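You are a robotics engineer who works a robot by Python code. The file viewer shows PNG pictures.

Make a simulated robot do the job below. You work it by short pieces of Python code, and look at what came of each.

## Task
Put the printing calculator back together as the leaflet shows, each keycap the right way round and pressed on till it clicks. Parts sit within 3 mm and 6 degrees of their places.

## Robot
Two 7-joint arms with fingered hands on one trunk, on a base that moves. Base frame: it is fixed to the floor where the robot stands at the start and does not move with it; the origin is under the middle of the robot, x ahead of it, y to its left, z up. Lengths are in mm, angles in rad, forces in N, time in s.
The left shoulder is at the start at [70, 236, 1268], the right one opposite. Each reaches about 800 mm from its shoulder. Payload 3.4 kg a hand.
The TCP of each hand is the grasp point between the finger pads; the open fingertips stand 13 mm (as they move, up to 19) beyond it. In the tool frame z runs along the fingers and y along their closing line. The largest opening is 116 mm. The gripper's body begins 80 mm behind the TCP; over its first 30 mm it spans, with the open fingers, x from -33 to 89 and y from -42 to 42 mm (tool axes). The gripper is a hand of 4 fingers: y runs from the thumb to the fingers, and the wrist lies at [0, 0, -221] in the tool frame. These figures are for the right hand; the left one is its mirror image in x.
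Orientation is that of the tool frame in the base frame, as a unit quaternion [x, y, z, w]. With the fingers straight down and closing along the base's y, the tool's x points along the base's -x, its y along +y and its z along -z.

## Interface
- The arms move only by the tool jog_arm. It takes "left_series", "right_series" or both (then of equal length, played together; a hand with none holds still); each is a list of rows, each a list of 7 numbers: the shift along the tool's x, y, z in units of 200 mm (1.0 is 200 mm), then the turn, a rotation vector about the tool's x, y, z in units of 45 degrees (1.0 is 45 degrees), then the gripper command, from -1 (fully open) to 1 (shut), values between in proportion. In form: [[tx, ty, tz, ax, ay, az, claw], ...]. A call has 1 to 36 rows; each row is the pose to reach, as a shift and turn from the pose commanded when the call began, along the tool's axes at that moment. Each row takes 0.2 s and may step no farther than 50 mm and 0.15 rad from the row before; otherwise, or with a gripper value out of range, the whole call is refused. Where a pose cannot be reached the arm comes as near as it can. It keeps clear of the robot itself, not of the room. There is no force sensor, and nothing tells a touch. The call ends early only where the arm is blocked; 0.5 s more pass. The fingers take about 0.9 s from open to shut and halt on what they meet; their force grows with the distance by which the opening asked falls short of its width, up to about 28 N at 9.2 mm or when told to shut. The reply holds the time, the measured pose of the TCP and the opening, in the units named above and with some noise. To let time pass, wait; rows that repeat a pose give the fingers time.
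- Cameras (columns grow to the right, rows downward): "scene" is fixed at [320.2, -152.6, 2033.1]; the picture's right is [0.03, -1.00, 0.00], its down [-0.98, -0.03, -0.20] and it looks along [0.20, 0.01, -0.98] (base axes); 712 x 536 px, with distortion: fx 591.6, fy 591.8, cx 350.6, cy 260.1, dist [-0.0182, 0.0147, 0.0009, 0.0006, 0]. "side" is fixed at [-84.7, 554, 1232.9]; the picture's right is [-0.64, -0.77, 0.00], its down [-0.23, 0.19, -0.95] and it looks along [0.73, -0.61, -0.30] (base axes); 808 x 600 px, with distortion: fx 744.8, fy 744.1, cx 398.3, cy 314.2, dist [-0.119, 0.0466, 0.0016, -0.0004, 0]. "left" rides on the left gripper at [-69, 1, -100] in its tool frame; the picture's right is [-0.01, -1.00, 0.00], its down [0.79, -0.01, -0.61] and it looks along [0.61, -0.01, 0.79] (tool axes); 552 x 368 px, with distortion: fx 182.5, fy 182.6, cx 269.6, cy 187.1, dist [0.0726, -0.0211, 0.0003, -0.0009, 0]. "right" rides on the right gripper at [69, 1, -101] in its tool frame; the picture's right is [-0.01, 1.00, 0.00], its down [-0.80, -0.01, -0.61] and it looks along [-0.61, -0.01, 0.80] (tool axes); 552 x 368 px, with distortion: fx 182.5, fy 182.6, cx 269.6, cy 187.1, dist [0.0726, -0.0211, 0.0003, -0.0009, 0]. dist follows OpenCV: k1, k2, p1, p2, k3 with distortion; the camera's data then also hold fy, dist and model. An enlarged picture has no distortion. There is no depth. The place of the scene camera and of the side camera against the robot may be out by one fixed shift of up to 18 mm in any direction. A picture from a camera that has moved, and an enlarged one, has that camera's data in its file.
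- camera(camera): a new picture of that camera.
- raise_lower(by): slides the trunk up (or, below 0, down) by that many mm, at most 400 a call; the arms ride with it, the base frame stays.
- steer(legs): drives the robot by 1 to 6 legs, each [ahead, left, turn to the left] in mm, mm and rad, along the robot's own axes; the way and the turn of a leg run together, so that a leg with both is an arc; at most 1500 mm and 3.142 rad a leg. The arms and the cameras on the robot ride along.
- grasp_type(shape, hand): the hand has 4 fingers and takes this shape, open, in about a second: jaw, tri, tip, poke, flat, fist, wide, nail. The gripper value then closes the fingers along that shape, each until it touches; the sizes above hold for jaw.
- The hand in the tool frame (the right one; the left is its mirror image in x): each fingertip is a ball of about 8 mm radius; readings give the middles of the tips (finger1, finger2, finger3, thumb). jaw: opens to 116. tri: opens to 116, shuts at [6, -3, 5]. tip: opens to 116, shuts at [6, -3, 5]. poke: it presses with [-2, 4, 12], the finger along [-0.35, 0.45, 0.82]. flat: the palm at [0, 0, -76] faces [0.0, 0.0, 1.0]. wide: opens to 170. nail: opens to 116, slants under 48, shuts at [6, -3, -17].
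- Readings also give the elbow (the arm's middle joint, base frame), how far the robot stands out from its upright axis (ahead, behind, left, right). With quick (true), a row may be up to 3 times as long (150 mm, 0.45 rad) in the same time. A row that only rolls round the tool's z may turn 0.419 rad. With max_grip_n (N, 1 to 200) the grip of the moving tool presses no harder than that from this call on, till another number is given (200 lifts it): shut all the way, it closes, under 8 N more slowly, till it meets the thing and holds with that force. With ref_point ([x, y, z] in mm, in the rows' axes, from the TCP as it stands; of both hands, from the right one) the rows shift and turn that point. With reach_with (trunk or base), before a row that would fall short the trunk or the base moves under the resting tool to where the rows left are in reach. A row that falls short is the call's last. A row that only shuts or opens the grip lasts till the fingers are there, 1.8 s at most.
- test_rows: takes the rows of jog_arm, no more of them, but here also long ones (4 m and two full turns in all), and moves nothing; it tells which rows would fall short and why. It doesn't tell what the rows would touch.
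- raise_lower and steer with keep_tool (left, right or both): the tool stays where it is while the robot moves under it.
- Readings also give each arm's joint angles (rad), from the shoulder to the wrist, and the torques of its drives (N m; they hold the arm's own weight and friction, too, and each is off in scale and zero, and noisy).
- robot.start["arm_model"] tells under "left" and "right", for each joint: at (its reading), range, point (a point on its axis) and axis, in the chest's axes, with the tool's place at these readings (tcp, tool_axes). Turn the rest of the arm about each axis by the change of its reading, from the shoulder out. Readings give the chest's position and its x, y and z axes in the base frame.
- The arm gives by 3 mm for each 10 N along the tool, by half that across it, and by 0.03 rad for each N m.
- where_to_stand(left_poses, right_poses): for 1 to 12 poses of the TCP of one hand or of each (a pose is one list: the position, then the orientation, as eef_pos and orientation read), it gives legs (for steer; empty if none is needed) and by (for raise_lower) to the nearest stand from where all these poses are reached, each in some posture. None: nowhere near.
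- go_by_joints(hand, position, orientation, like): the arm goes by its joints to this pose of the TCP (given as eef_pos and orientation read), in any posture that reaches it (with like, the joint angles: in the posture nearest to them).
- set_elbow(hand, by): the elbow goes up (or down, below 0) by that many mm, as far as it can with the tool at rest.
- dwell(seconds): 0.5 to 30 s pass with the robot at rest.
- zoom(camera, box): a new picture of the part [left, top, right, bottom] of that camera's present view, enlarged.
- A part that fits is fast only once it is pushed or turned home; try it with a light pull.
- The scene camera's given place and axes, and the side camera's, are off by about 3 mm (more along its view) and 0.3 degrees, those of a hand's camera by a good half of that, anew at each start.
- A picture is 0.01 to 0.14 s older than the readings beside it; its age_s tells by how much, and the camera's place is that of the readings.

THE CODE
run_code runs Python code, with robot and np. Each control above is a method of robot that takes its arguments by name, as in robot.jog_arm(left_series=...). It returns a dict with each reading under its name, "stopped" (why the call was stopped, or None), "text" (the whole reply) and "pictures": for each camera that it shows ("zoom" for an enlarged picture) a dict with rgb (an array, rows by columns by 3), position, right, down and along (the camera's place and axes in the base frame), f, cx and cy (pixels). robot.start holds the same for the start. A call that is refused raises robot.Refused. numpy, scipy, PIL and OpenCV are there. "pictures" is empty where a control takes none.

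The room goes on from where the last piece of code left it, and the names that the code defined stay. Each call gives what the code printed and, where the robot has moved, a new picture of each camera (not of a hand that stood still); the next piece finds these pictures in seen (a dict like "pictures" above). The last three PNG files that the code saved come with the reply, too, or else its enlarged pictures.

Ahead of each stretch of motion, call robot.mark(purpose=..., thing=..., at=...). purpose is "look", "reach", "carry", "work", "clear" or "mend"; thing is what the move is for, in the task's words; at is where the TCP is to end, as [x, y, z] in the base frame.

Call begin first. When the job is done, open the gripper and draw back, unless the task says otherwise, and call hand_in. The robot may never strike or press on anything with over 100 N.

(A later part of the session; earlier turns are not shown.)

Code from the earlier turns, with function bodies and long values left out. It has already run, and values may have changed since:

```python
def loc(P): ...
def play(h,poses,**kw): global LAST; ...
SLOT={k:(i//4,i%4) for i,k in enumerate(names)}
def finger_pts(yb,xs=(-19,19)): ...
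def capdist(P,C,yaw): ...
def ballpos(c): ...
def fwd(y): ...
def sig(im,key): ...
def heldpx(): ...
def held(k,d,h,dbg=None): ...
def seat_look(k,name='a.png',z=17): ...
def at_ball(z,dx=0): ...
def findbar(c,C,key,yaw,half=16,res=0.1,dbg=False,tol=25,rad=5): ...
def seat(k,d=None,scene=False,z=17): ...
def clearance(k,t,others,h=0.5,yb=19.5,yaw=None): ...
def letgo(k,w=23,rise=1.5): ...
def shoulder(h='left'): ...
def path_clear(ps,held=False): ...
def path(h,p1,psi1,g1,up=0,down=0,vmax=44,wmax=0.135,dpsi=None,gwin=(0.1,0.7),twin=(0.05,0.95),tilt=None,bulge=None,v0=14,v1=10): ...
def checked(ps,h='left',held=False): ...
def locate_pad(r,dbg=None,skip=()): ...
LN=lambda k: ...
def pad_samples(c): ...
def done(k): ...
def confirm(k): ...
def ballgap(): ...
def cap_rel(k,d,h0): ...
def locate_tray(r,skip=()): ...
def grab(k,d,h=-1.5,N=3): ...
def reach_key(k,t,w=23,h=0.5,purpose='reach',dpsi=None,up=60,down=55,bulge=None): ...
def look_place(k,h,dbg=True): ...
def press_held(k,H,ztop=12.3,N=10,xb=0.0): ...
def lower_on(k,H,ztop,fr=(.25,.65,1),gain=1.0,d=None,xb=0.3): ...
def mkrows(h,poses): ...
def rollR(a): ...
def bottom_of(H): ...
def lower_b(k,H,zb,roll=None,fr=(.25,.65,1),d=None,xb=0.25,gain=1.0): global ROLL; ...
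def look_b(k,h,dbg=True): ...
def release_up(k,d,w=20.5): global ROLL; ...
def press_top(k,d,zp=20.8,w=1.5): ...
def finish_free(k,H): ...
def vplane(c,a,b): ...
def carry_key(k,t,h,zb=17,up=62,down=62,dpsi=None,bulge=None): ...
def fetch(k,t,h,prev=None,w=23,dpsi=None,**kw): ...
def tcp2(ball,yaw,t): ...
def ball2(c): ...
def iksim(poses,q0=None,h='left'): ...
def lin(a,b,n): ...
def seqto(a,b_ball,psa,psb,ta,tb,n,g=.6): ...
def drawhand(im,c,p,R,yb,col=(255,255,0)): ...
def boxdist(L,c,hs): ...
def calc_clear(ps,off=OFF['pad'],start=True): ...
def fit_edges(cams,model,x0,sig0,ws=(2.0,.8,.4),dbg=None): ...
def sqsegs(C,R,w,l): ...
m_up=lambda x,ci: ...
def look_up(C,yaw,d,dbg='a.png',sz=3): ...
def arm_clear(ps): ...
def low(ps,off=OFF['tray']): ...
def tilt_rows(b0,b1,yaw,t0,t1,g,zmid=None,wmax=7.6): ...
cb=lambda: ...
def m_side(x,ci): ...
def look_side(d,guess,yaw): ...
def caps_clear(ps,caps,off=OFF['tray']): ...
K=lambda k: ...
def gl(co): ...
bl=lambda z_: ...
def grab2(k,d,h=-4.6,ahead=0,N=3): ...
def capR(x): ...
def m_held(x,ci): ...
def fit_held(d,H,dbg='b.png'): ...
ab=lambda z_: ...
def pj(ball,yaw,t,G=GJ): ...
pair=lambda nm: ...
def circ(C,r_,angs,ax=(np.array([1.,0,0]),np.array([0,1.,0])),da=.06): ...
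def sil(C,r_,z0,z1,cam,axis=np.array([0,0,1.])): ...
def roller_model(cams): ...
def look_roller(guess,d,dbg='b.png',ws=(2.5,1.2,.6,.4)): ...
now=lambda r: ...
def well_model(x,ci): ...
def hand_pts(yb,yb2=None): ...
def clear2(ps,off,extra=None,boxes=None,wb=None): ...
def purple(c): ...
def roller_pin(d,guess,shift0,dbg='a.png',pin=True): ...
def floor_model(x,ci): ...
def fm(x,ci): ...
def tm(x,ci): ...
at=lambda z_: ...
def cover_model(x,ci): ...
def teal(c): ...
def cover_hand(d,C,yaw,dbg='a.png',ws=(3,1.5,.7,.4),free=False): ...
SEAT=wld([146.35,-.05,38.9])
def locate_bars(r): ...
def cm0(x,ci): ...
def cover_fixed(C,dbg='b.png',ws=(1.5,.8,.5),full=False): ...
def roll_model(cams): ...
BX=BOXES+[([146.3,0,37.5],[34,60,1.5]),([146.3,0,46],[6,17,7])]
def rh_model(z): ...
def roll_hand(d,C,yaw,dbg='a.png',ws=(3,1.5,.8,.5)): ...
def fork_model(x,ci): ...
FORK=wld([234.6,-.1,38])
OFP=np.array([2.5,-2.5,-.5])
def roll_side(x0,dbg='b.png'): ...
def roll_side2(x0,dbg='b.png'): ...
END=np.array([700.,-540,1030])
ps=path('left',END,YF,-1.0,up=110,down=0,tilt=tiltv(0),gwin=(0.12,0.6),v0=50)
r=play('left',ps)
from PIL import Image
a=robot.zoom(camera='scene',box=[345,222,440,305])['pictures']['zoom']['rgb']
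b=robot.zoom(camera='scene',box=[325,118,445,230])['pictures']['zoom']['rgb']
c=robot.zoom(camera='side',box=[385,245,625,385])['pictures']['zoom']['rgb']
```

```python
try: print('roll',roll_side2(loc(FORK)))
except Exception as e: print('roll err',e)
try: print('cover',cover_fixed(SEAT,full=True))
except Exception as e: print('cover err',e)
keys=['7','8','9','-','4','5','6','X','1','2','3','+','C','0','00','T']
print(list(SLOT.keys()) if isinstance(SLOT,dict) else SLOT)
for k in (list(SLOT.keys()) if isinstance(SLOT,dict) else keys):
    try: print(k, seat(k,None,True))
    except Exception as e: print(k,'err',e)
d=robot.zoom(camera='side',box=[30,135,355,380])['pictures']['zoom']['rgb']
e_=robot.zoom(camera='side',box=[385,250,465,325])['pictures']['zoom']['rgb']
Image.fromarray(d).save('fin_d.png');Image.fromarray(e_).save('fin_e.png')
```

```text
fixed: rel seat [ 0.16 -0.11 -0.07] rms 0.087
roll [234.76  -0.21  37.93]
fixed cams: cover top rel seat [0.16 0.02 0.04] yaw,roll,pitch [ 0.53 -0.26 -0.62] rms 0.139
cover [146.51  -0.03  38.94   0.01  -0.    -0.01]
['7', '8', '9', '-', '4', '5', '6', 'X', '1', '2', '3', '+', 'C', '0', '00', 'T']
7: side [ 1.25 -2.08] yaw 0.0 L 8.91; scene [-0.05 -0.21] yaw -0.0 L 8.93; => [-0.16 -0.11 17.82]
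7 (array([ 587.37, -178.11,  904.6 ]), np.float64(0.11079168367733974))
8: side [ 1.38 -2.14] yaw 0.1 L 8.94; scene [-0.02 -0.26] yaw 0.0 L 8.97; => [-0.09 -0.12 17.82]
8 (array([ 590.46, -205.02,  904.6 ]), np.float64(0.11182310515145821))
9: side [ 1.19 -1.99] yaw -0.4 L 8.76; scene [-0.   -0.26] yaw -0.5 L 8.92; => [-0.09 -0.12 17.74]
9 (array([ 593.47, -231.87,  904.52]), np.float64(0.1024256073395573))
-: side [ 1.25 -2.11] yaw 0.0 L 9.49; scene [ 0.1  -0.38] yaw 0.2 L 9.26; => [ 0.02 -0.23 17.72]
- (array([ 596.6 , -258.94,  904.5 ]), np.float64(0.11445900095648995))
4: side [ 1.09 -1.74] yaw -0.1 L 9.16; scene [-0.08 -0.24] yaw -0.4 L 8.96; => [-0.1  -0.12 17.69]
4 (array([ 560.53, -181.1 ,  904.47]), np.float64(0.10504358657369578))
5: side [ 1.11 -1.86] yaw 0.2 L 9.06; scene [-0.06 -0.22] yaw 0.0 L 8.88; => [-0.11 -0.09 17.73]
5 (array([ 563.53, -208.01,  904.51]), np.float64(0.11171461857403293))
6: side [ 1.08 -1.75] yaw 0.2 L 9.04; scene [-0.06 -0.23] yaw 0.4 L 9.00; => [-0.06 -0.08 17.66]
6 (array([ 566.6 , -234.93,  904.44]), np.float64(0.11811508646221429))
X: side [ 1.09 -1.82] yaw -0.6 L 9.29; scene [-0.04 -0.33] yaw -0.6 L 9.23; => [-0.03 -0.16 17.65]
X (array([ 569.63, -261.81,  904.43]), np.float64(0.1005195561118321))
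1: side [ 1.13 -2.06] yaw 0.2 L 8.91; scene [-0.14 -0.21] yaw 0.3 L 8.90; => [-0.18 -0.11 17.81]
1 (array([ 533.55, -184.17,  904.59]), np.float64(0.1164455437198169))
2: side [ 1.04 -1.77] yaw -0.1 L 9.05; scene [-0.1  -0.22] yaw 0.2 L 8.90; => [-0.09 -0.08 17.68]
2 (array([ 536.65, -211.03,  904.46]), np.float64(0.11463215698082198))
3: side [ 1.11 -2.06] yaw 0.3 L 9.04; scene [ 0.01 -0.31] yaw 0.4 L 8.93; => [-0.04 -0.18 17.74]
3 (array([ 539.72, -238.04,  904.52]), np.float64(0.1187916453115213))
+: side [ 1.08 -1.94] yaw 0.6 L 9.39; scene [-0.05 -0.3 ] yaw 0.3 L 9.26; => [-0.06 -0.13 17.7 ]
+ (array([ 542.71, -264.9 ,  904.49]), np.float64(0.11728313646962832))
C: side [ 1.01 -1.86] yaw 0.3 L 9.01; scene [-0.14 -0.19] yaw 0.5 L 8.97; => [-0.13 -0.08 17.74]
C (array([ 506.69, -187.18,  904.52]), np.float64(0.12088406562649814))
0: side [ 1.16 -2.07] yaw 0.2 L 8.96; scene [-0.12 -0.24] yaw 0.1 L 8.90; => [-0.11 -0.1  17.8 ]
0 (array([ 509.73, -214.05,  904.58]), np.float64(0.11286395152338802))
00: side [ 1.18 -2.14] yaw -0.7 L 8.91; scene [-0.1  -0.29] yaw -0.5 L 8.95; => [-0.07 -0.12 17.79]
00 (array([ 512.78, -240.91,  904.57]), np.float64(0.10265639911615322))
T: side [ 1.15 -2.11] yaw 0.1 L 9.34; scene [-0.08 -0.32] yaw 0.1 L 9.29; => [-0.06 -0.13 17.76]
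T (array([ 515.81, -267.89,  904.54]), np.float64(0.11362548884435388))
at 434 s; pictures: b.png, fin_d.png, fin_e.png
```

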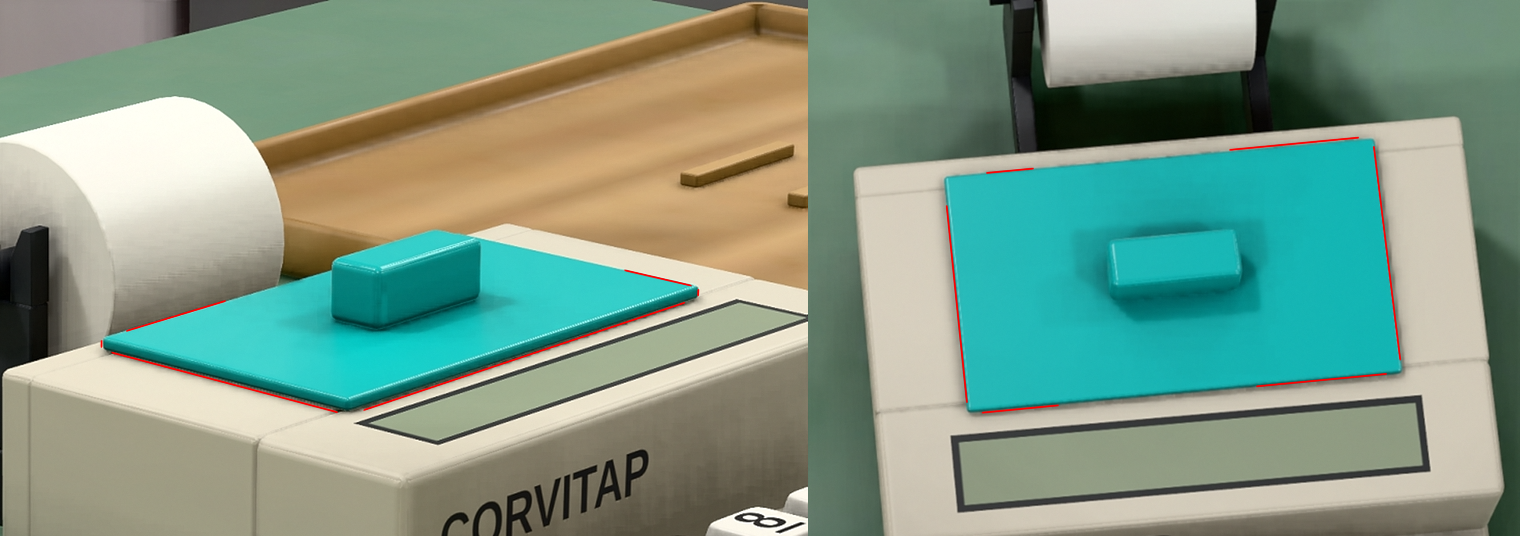

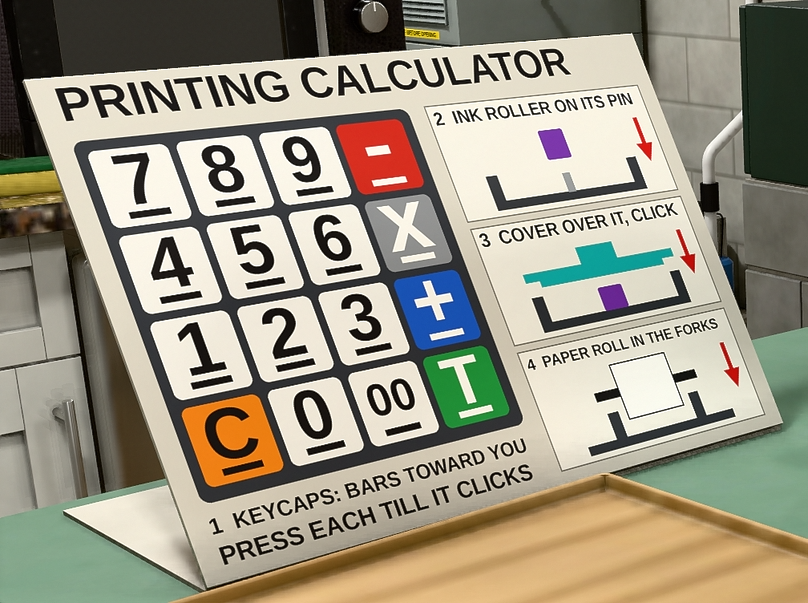

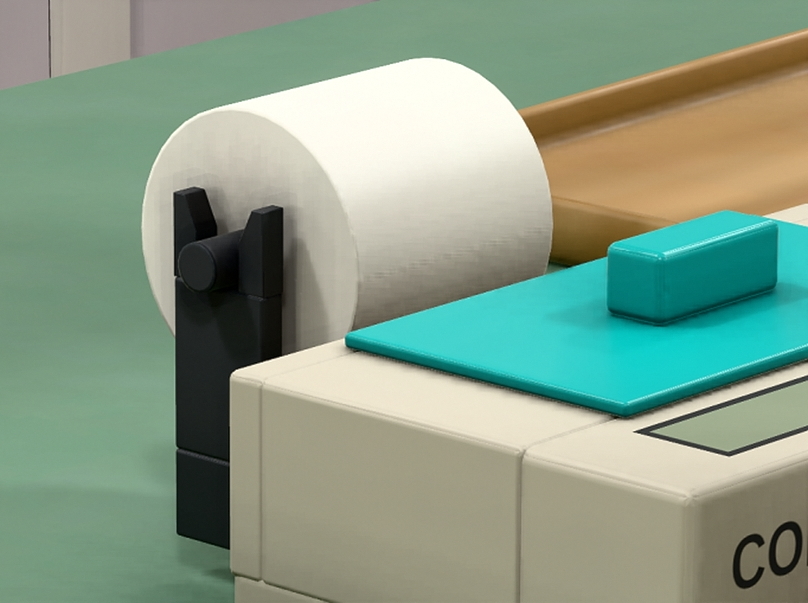

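Request:
hand_in()

```text
Handed in.
```

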